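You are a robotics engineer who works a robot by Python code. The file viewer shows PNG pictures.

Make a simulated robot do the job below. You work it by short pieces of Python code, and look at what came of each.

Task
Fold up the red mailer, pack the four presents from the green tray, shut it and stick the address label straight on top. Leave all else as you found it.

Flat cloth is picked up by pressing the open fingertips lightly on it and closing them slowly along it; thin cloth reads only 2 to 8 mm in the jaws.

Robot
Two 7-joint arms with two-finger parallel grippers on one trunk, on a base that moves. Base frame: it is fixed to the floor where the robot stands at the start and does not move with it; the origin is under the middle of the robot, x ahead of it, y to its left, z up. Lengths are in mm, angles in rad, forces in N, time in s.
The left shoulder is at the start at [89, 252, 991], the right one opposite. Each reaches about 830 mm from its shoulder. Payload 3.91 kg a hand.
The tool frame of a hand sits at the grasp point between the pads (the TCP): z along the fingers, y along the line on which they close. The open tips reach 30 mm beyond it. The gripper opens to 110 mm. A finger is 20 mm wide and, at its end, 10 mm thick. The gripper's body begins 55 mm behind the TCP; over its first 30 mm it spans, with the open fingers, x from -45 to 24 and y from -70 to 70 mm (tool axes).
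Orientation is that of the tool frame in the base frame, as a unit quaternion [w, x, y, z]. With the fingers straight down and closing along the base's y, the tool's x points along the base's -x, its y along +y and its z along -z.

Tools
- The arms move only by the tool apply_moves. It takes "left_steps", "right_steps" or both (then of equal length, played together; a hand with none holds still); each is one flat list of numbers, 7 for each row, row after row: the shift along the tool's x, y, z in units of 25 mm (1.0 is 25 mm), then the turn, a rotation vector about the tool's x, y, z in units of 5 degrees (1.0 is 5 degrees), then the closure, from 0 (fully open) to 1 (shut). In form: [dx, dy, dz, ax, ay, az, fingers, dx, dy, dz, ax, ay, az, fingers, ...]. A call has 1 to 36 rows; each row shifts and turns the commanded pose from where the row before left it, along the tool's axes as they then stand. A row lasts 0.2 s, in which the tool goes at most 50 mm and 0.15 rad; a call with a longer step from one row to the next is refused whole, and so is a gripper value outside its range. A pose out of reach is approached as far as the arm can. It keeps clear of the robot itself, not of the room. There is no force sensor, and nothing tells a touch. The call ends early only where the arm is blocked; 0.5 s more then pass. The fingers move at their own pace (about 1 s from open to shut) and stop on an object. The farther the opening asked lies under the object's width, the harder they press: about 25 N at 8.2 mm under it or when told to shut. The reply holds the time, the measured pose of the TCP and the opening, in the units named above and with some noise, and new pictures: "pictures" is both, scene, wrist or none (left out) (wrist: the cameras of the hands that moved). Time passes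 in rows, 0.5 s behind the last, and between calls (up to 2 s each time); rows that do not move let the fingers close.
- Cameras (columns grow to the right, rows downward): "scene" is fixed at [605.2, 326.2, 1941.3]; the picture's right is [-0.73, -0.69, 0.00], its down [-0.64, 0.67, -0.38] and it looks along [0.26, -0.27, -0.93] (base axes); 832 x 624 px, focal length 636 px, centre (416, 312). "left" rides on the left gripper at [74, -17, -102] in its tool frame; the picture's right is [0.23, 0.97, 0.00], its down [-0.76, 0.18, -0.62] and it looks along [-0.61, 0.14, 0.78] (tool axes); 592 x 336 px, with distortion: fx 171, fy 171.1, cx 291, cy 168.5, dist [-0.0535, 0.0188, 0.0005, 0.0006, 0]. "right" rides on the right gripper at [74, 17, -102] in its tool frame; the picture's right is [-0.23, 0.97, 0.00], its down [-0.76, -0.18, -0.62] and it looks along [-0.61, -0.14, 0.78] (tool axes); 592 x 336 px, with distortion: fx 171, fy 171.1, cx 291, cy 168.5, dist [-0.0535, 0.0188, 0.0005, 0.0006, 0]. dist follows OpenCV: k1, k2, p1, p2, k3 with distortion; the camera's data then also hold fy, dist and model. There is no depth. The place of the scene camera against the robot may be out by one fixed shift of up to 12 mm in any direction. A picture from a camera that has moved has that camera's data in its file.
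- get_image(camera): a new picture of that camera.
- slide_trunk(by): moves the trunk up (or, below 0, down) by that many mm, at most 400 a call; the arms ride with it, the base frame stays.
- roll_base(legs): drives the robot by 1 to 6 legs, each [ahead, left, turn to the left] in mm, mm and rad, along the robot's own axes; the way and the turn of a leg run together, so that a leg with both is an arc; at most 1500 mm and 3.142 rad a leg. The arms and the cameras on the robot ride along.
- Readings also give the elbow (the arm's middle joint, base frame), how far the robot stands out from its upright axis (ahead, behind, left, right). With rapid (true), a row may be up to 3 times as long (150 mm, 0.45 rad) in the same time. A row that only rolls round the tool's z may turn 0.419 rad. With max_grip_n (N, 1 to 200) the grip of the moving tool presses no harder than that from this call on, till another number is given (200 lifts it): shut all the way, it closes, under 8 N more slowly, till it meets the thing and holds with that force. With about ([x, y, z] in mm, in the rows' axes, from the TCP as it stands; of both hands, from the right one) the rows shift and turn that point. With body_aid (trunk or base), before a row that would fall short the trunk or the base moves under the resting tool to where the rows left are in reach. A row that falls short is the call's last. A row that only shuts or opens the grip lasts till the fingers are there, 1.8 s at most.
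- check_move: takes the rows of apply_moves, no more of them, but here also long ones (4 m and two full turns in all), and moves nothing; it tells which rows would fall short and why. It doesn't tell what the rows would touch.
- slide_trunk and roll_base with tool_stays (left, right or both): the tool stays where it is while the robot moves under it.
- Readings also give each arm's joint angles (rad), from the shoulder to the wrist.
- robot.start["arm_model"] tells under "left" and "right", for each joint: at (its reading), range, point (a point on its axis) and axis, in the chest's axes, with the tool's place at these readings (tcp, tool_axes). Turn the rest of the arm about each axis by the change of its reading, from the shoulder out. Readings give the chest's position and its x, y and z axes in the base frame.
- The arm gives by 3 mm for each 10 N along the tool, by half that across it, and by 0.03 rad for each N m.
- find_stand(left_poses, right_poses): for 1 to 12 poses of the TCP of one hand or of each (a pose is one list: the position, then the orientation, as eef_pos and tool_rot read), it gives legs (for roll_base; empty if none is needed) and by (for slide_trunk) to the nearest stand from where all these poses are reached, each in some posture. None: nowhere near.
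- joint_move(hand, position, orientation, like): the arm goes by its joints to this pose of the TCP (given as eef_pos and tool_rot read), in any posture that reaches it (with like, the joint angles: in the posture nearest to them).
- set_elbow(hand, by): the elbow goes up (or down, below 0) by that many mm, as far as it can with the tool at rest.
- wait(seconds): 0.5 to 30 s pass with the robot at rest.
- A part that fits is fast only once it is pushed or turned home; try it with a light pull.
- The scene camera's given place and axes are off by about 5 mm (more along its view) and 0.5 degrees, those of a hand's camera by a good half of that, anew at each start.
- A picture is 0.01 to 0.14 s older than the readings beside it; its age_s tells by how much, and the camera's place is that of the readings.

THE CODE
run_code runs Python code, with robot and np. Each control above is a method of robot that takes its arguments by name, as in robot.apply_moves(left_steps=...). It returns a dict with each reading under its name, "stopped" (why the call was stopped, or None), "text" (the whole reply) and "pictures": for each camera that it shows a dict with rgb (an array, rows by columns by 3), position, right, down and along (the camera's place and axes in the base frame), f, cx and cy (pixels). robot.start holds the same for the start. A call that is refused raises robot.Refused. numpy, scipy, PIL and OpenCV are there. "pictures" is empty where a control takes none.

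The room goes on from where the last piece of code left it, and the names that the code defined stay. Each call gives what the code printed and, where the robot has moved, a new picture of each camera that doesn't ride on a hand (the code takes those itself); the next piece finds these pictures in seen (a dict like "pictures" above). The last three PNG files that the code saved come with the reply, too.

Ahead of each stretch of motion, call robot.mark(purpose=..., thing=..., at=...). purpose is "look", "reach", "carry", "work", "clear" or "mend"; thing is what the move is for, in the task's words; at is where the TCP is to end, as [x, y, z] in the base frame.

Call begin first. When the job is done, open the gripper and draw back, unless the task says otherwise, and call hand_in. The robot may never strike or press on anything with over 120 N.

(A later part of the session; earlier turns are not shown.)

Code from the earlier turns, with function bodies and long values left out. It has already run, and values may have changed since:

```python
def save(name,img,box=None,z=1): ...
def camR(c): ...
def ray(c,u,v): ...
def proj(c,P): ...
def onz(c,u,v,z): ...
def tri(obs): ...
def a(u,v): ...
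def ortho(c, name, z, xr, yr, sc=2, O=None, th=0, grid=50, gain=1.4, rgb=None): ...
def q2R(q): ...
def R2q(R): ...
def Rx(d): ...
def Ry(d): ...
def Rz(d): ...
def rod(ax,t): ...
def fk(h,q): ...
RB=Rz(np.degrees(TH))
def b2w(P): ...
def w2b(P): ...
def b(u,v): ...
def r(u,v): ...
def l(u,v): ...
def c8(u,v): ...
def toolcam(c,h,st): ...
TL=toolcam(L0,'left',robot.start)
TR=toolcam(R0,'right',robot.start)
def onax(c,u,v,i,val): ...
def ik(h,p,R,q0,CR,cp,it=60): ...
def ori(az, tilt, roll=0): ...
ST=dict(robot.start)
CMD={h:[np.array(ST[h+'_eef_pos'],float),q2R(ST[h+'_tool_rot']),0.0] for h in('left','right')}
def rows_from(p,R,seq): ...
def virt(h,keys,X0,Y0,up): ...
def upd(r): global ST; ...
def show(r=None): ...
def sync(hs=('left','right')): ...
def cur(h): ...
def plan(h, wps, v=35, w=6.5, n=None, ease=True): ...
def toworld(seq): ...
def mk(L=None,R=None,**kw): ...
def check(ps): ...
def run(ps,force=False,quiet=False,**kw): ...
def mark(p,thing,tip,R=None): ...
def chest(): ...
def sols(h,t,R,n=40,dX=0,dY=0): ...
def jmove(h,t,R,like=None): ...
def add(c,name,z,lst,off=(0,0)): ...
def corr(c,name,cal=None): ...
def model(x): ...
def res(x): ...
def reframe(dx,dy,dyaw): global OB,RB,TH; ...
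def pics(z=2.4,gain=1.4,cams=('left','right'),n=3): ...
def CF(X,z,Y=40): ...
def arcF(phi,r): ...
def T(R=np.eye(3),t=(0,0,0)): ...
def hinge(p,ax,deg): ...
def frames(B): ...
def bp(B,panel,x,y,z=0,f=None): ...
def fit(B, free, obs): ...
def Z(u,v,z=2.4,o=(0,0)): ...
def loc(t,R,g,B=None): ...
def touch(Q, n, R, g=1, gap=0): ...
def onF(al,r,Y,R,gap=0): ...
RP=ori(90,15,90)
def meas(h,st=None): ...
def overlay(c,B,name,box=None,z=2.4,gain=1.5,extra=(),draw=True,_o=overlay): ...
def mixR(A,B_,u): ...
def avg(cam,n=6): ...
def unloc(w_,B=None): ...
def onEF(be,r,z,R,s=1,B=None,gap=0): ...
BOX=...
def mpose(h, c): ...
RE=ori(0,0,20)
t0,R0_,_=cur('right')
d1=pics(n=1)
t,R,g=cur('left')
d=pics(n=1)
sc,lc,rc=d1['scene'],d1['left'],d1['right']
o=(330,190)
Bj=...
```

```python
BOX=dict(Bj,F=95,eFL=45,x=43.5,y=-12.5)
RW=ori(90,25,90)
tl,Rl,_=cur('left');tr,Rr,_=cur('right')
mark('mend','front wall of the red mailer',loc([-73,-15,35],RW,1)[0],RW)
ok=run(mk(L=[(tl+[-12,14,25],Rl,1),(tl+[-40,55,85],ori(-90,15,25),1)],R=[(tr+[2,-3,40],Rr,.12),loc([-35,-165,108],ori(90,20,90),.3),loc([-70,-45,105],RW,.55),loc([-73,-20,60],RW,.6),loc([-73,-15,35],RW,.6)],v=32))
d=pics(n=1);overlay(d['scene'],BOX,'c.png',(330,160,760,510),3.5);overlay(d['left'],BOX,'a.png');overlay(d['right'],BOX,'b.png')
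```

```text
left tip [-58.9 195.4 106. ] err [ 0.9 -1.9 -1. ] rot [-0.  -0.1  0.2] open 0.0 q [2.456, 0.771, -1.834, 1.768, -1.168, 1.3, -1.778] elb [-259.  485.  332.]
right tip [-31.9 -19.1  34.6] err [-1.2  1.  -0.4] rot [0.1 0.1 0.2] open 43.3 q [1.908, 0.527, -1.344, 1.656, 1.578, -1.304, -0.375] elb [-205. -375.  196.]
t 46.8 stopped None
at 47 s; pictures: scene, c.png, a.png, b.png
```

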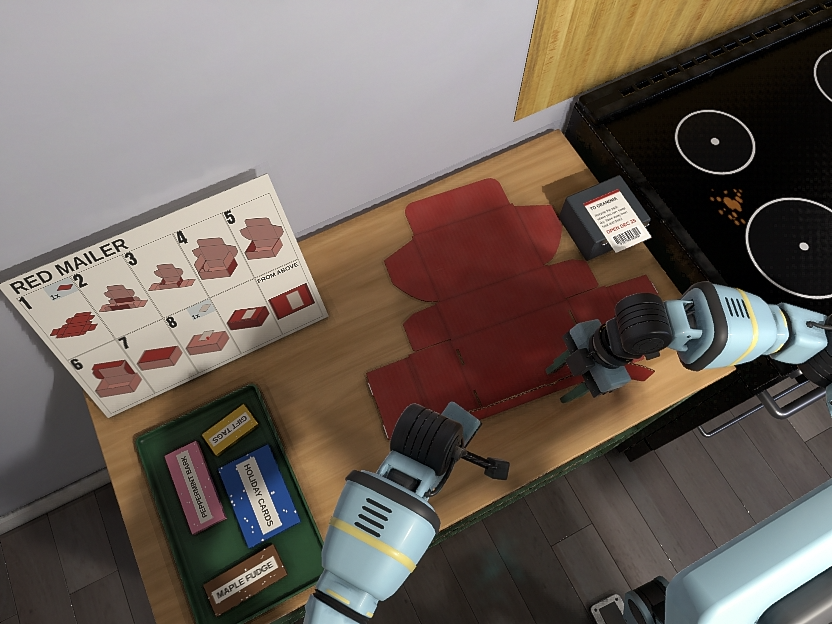

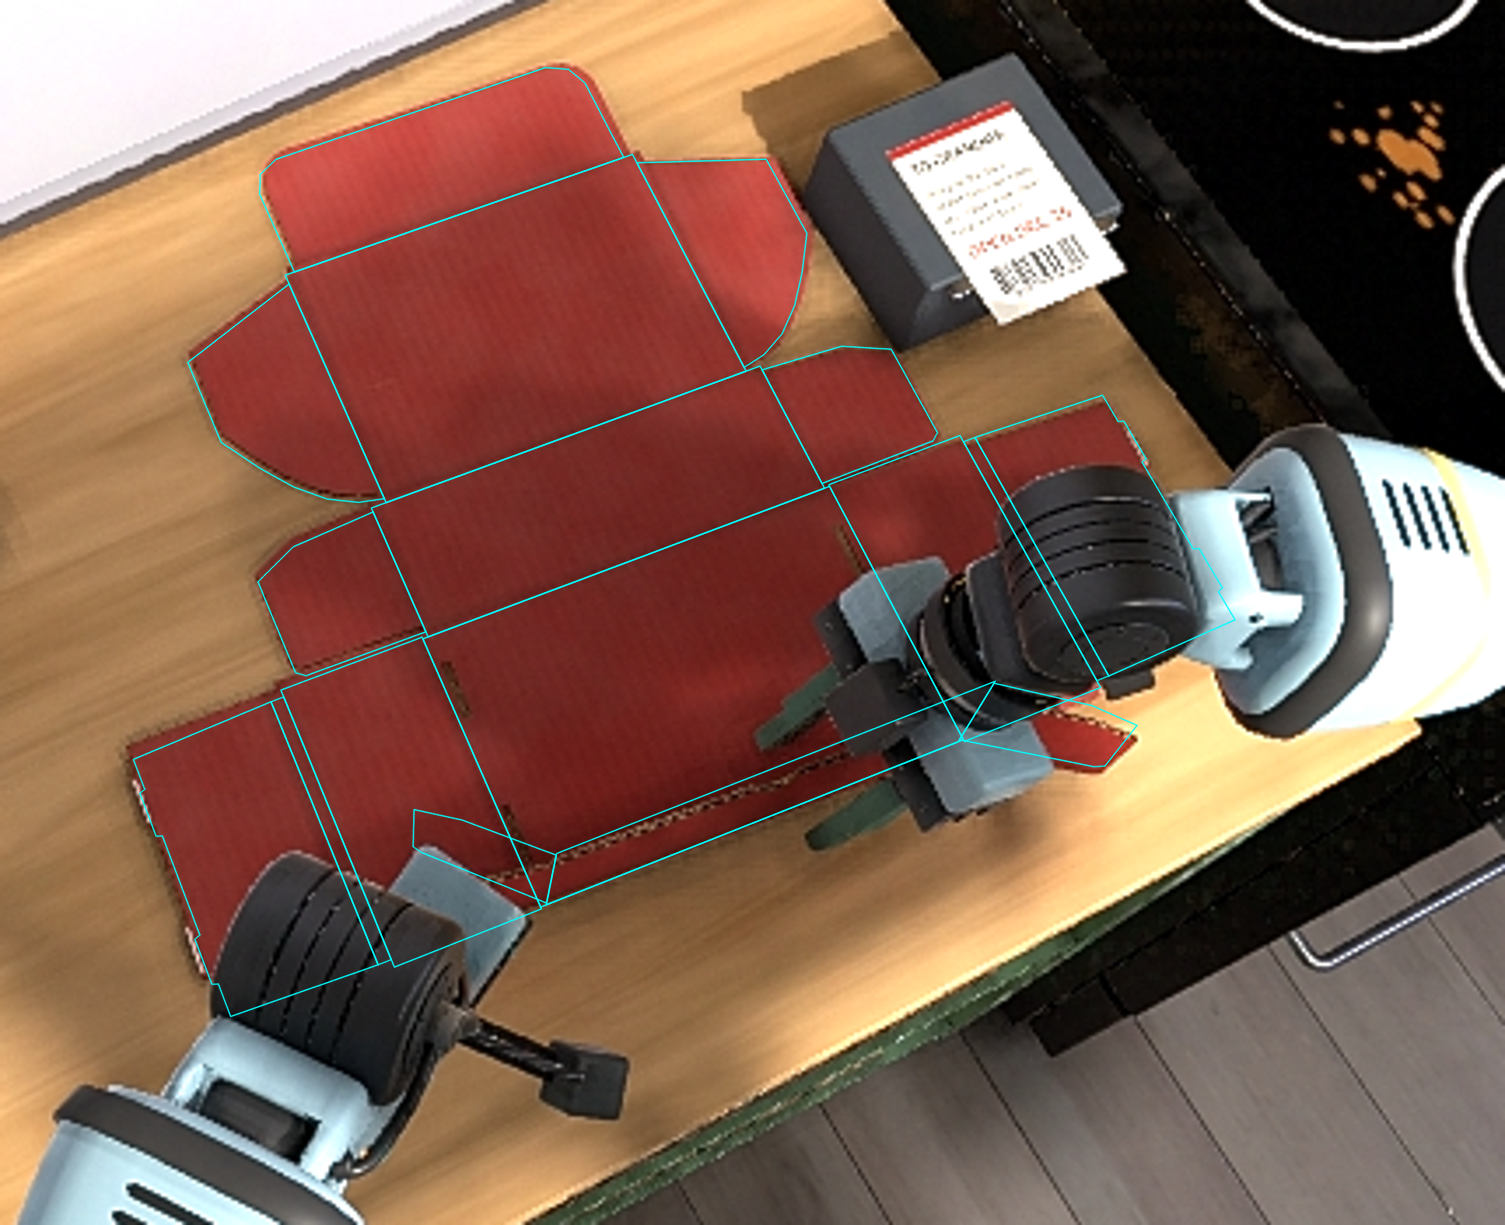

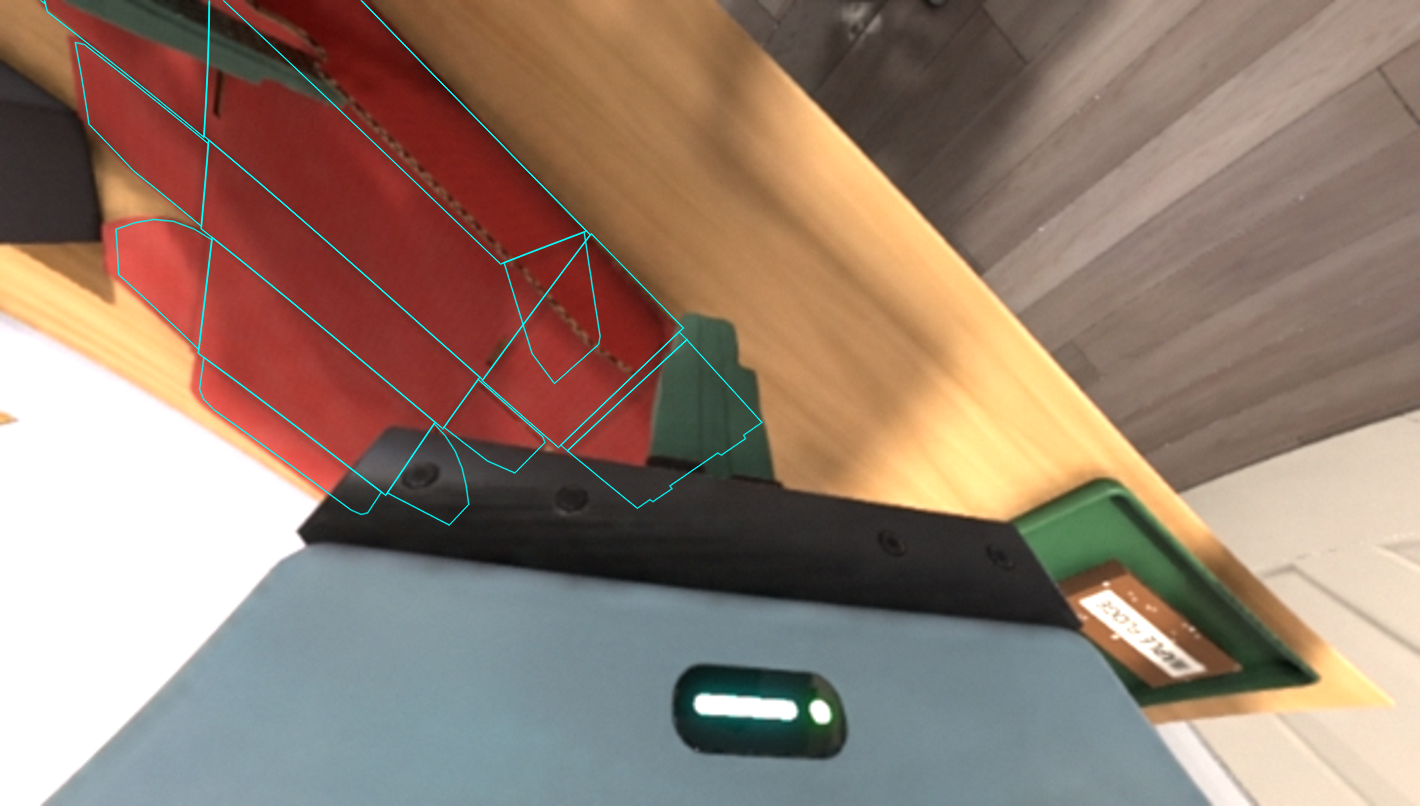

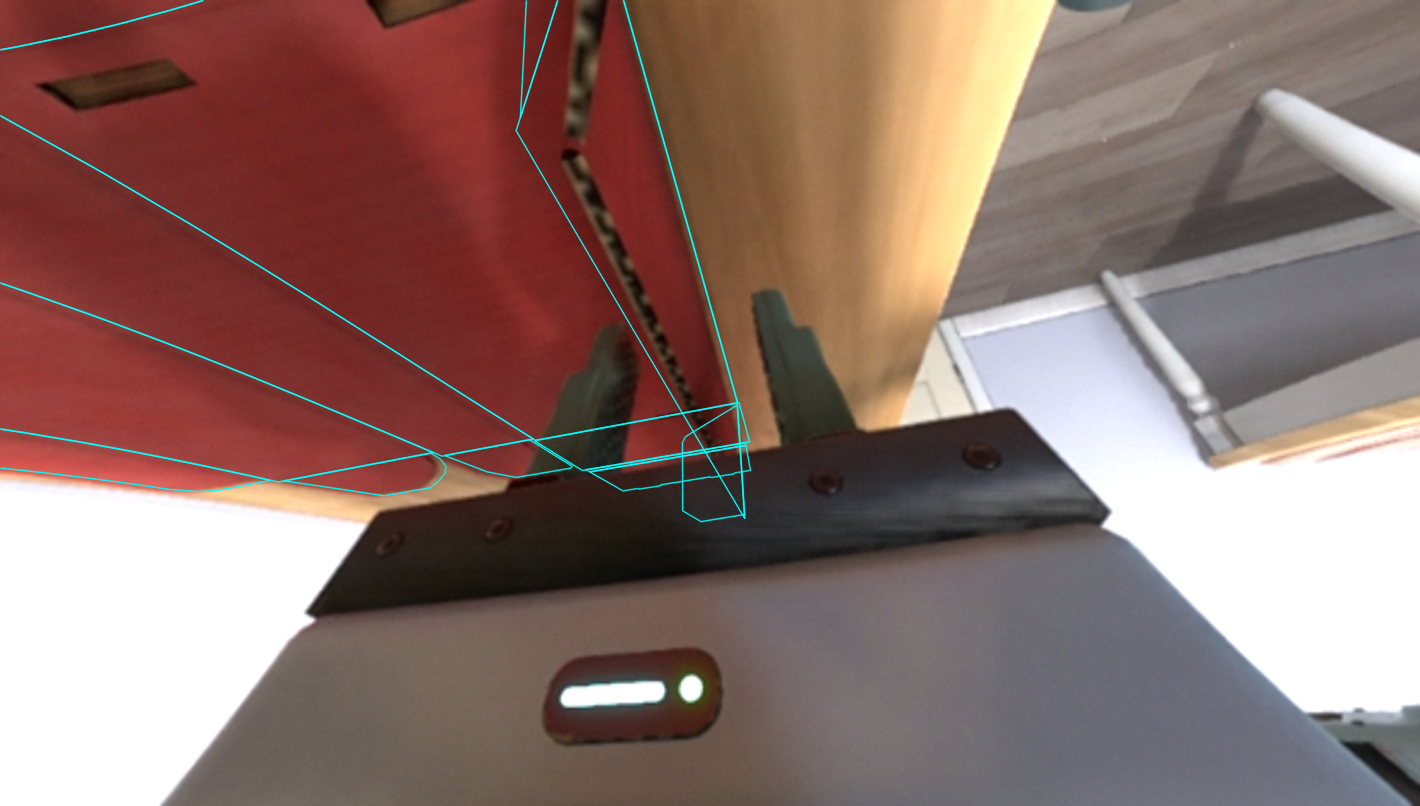

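```python
BOX=dict(BOX,F=90,eFL=0,x=44.5,y=-11.5,yaw=-6.0)
run(mk(R=[loc([-76,-15,35],RW,1)]),quiet=True);print(ST['right_opening'])
NB=dict(BOX,x=-15,y=45,yaw=0,F=85)
def wallgrip(al,Y,r,R,B):
    M=Ry(al-90);return loc(np.array([-76,Y,1.6])+M@np.array([0,0,r]),M@R,1,B)
RE=ori(-90,15,25)
w_=wallgrip(85,-15,33,RW,NB);mark('mend','red mailer',w_[0],w_[1])
run(mk(R=[wallgrip(88,-15,33.4,RW,dict(BOX,x=30,y=10,yaw=-4.5)),w_],L=[onEF(-22,55,105,RE,1,NB)],v=20))
d=pics(n=1);overlay(d['scene'],NB,'c.png',(330,180,760,530),3.5);overlay(d['left'],NB,'a.png');overlay(d['right'],NB,'b.png')
```

```text
3.1
left tip [-120.9  205.3  104.5] err [ 1.2 -1.4 -0.5] rot [-0.1 -0.2  0.2] open 0.0 q [2.487, 0.911, -1.822, 2.03, -1.208, 1.29, -1.648] elb [-295.  521.  327.]
right tip [-94.1  30.3  34. ] err [-0.4  0.2 -0.5] rot [ 0.1 -0.2 -0. ] open 3.1 q [1.899, 0.48, -1.375, 1.887, 1.431, -1.276, -0.202] elb [-195. -355.  189.]
t 49.3 stopped None
at 49 s; pictures: scene, c.png, a.png, b.png
```

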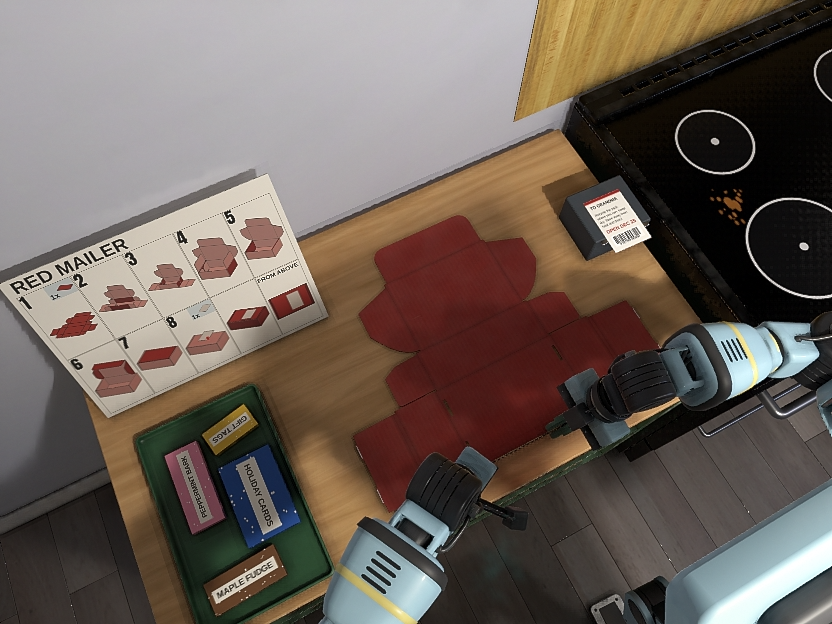

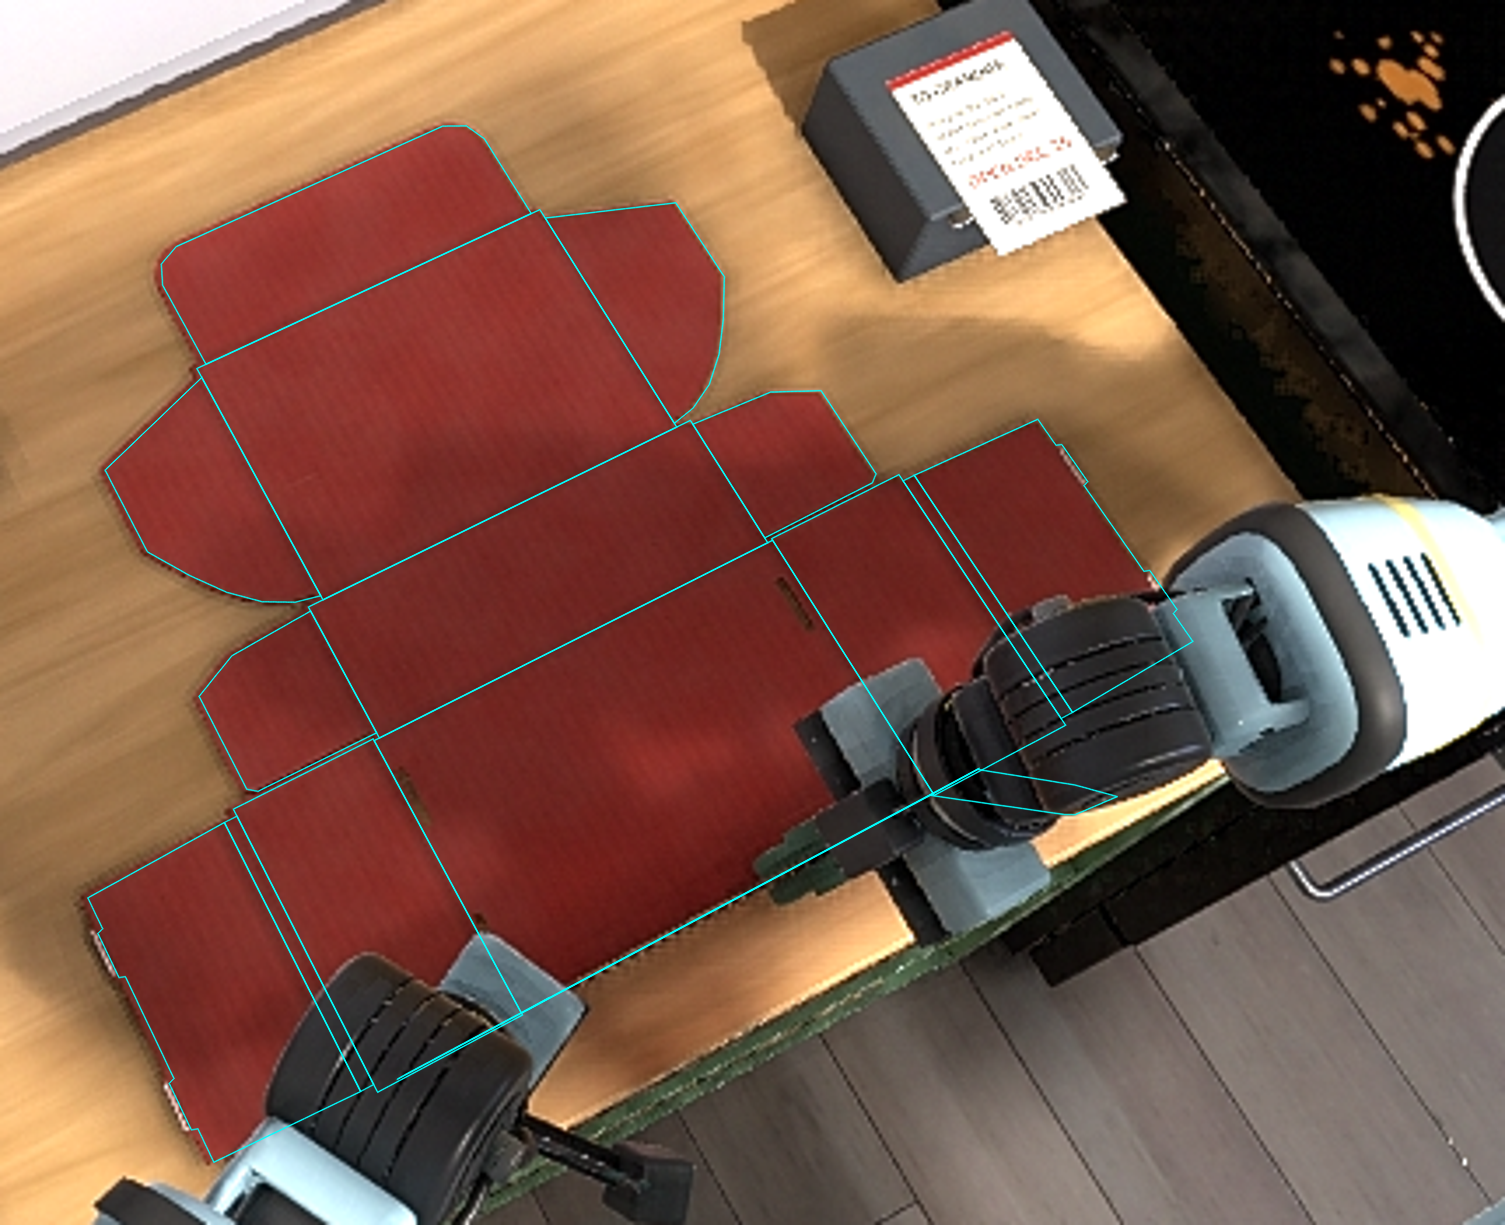

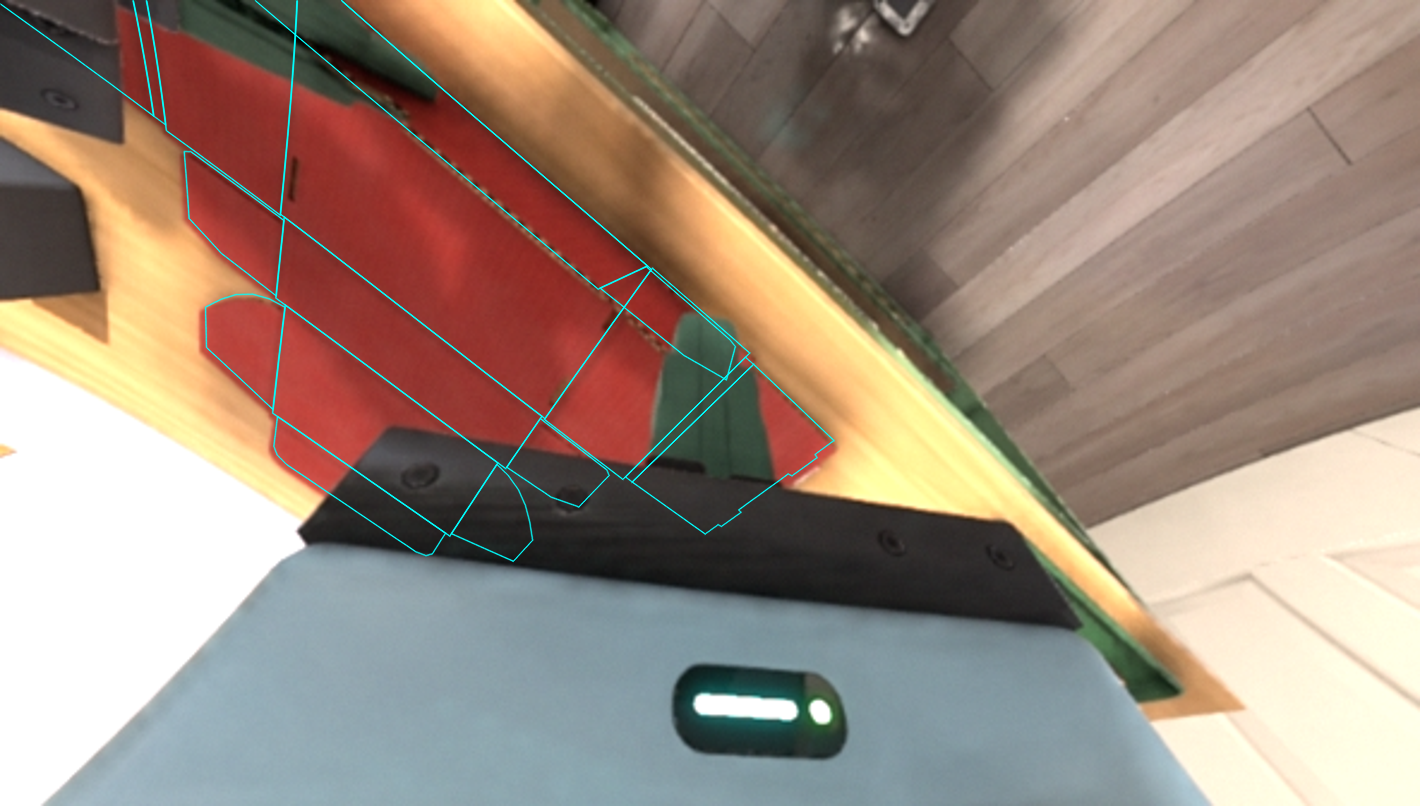

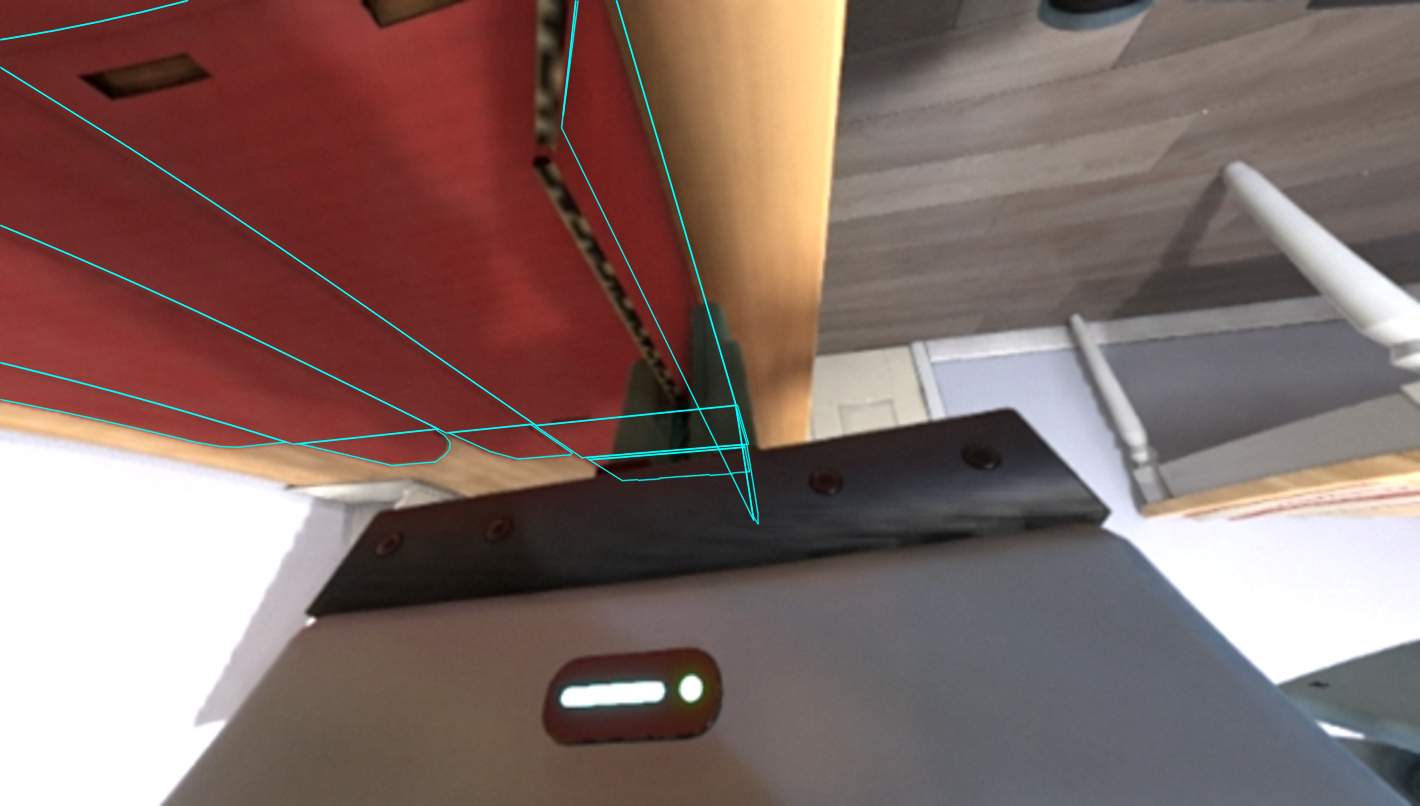

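```python
BOX=dict(NB,x=-15.5,y=45.5)
CMD['left'][0]=CMD['left'][0]+RB@np.array([0.2,-1.3,-0.8])
def onEF(be,r,h,R,s=1,B=None,gap=0):
    B=B or BOX;M=Rz(B['yaw']);f=frames(dict(B,**{'eFL' if s>0 else 'eFR':be}))['eFL' if s>0 else 'eFR']
    Q=(f@np.array([-76-h,s*(115+r),-1.5,1]))[:3];return touch(Q,-f[:3,2],M@R,1,gap)
mark('work','left front ear of the red mailer',onEF(115,55,20,RE)[0],RE)
run(mk(L=[onEF(-20,55,50,RE),onEF(-14,55,22,RE)]+[onEF(b_,55,20,RE) for b_ in (0,15,30,45,60,75,90,103,115)],v=20))
d=pics(n=1);overlay(d['scene'],dict(BOX,eFL=115),'c.png',(330,180,760,530),3.5);overlay(d['left'],dict(BOX,eFL=115),'a.png');overlay(d['right'],dict(BOX,eFL=115),'b.png')
```

```text
left tip [-37.4 150.2  27.6] err [ 0.  -0.1  1.2] rot [ 0.2 -0.2  0.2] open 0.0 q [2.299, 0.625, -1.874, 1.677, -1.274, 1.155, -1.742] elb [-225.  447.  294.]
right tip [-93.5  28.5  33.7] err [ 0.3 -1.5 -0.8] rot [ 0.1 -0.2 -0.2] open 3.1 q [1.897, 0.48, -1.377, 1.885, 1.429, -1.274, -0.201] elb [-194. -357.  189.]
t 52.4 stopped None
at 52 s; pictures: scene, c.png, a.png, b.png
```

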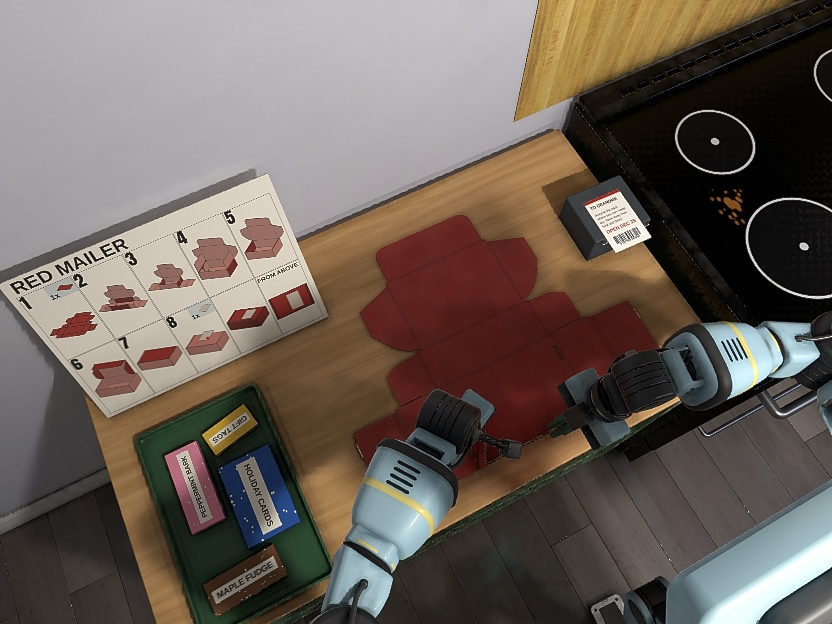

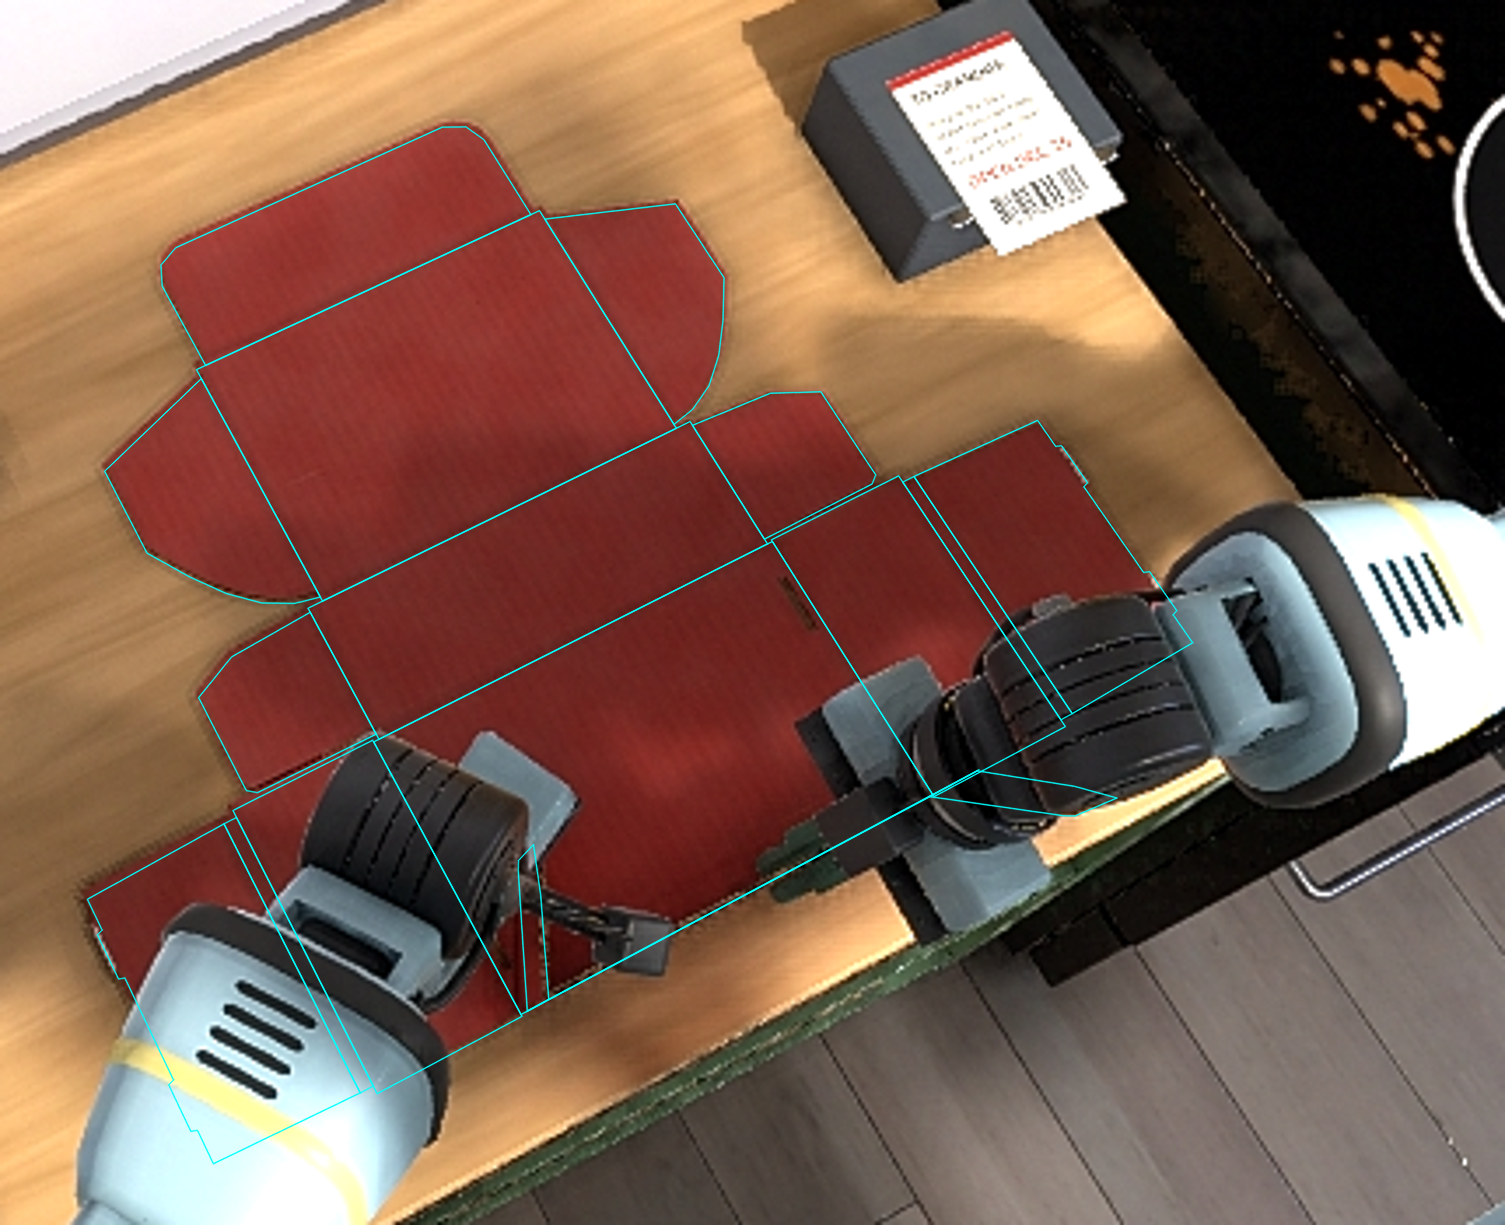

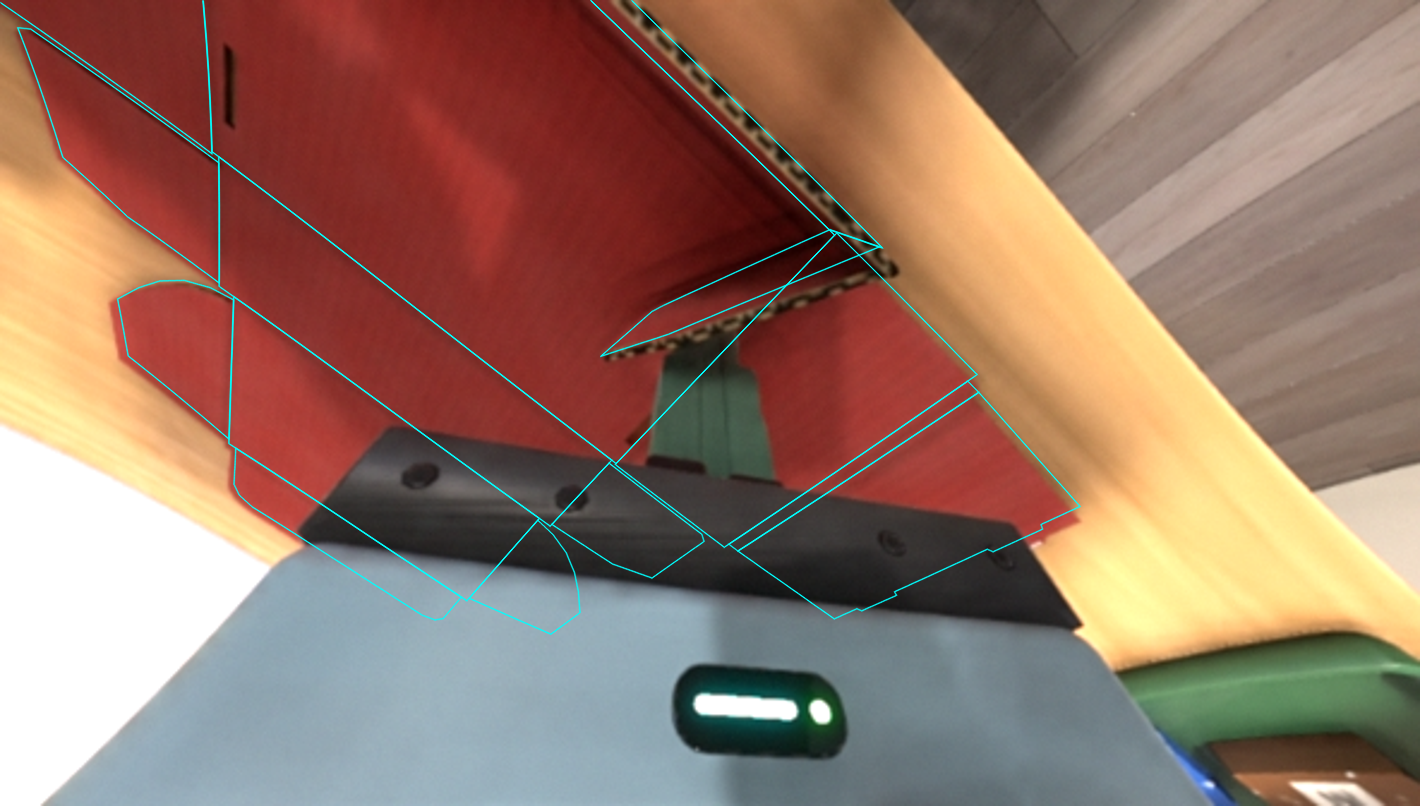

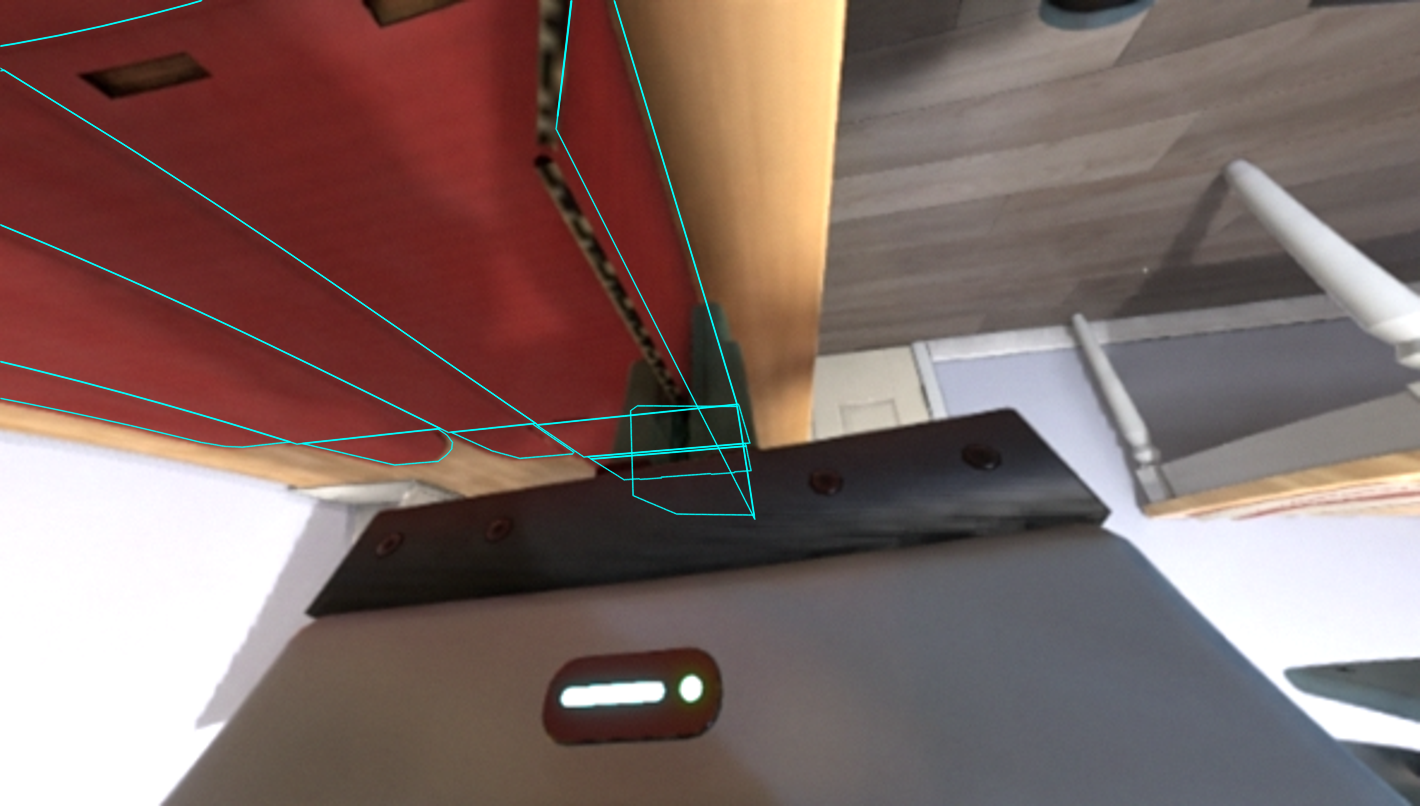

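```python
def err(h): return RB.T@(np.array(ST[h+'_eef_pos'])-CMD[h][0])
mark('work','left front ear of the red mailer',onEF(155,55,20,RE)[0],RE)
last=115
for b_ in (135,147,157):
    if not run(mk(L=[onEF((last+b_)/2,55,20,RE),onEF(b_,55,20,RE)],v=16)): break
    last=b_
    if np.linalg.norm(err('left'))>3 or np.linalg.norm(err('right'))>3.2: break
print(last)
d=pics(n=1);overlay(d['scene'],dict(BOX,eFL=last),'c.png',(330,180,760,530),3.5);overlay(d['left'],dict(BOX,eFL=last),'a.png');overlay(d['right'],dict(BOX,eFL=last),'b.png')
```

```text
left tip [-45.1 130.9  26.6] err [ 0.  -0.1  0.9] rot [ 0.  -0.2  0.3] open 0.0 q [2.297, 0.59, -1.869, 1.698, -1.29, 1.141, -1.684] elb [-222.  435.  299.]
right tip [-93.5  28.5  33.7] err [ 0.3 -1.5 -0.8] rot [ 0.1 -0.2 -0.2] open 3.1 q [1.897, 0.48, -1.377, 1.885, 1.429, -1.274, -0.201] elb [-194. -357.  189.]
t 53.7 stopped None
left tip [-53.8 120.4  25.4] err [-0.3 -0.4  0.4] rot [ 0.  -0.2  0.3] open 0.0 q [2.299, 0.581, -1.869, 1.73, -1.304, 1.129, -1.641] elb [-220.  432.  300.]
right tip [-93.7  28.4  33.7] err [ 0.1 -1.6 -0.8] rot [ 0.1 -0.1 -0.1] open 3.1 q [1.895, 0.48, -1.377, 1.885, 1.431, -1.274, -0.202] elb [-194. -357.  189.]
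t 54.6 stopped None
left tip [-60.2 114.4  25.2] err [1.  0.  0.9] rot [ 0.  -0.2  0.3] open 0.0 q [2.3, 0.574, -1.869, 1.754, -1.312, 1.124, -1.609] elb [-219.  434.  297.]
right tip [-93.7  28.4  33.7] err [ 0.1 -1.6 -0.8] rot [ 0.1 -0.1 -0.1] open 3.1 q [1.895, 0.48, -1.377, 1.885, 1.431, -1.274, -0.202] elb [-194. -357.  189.]
t 55.4 stopped None
157
at 55 s; pictures: scene, c.png, a.png, b.png
```

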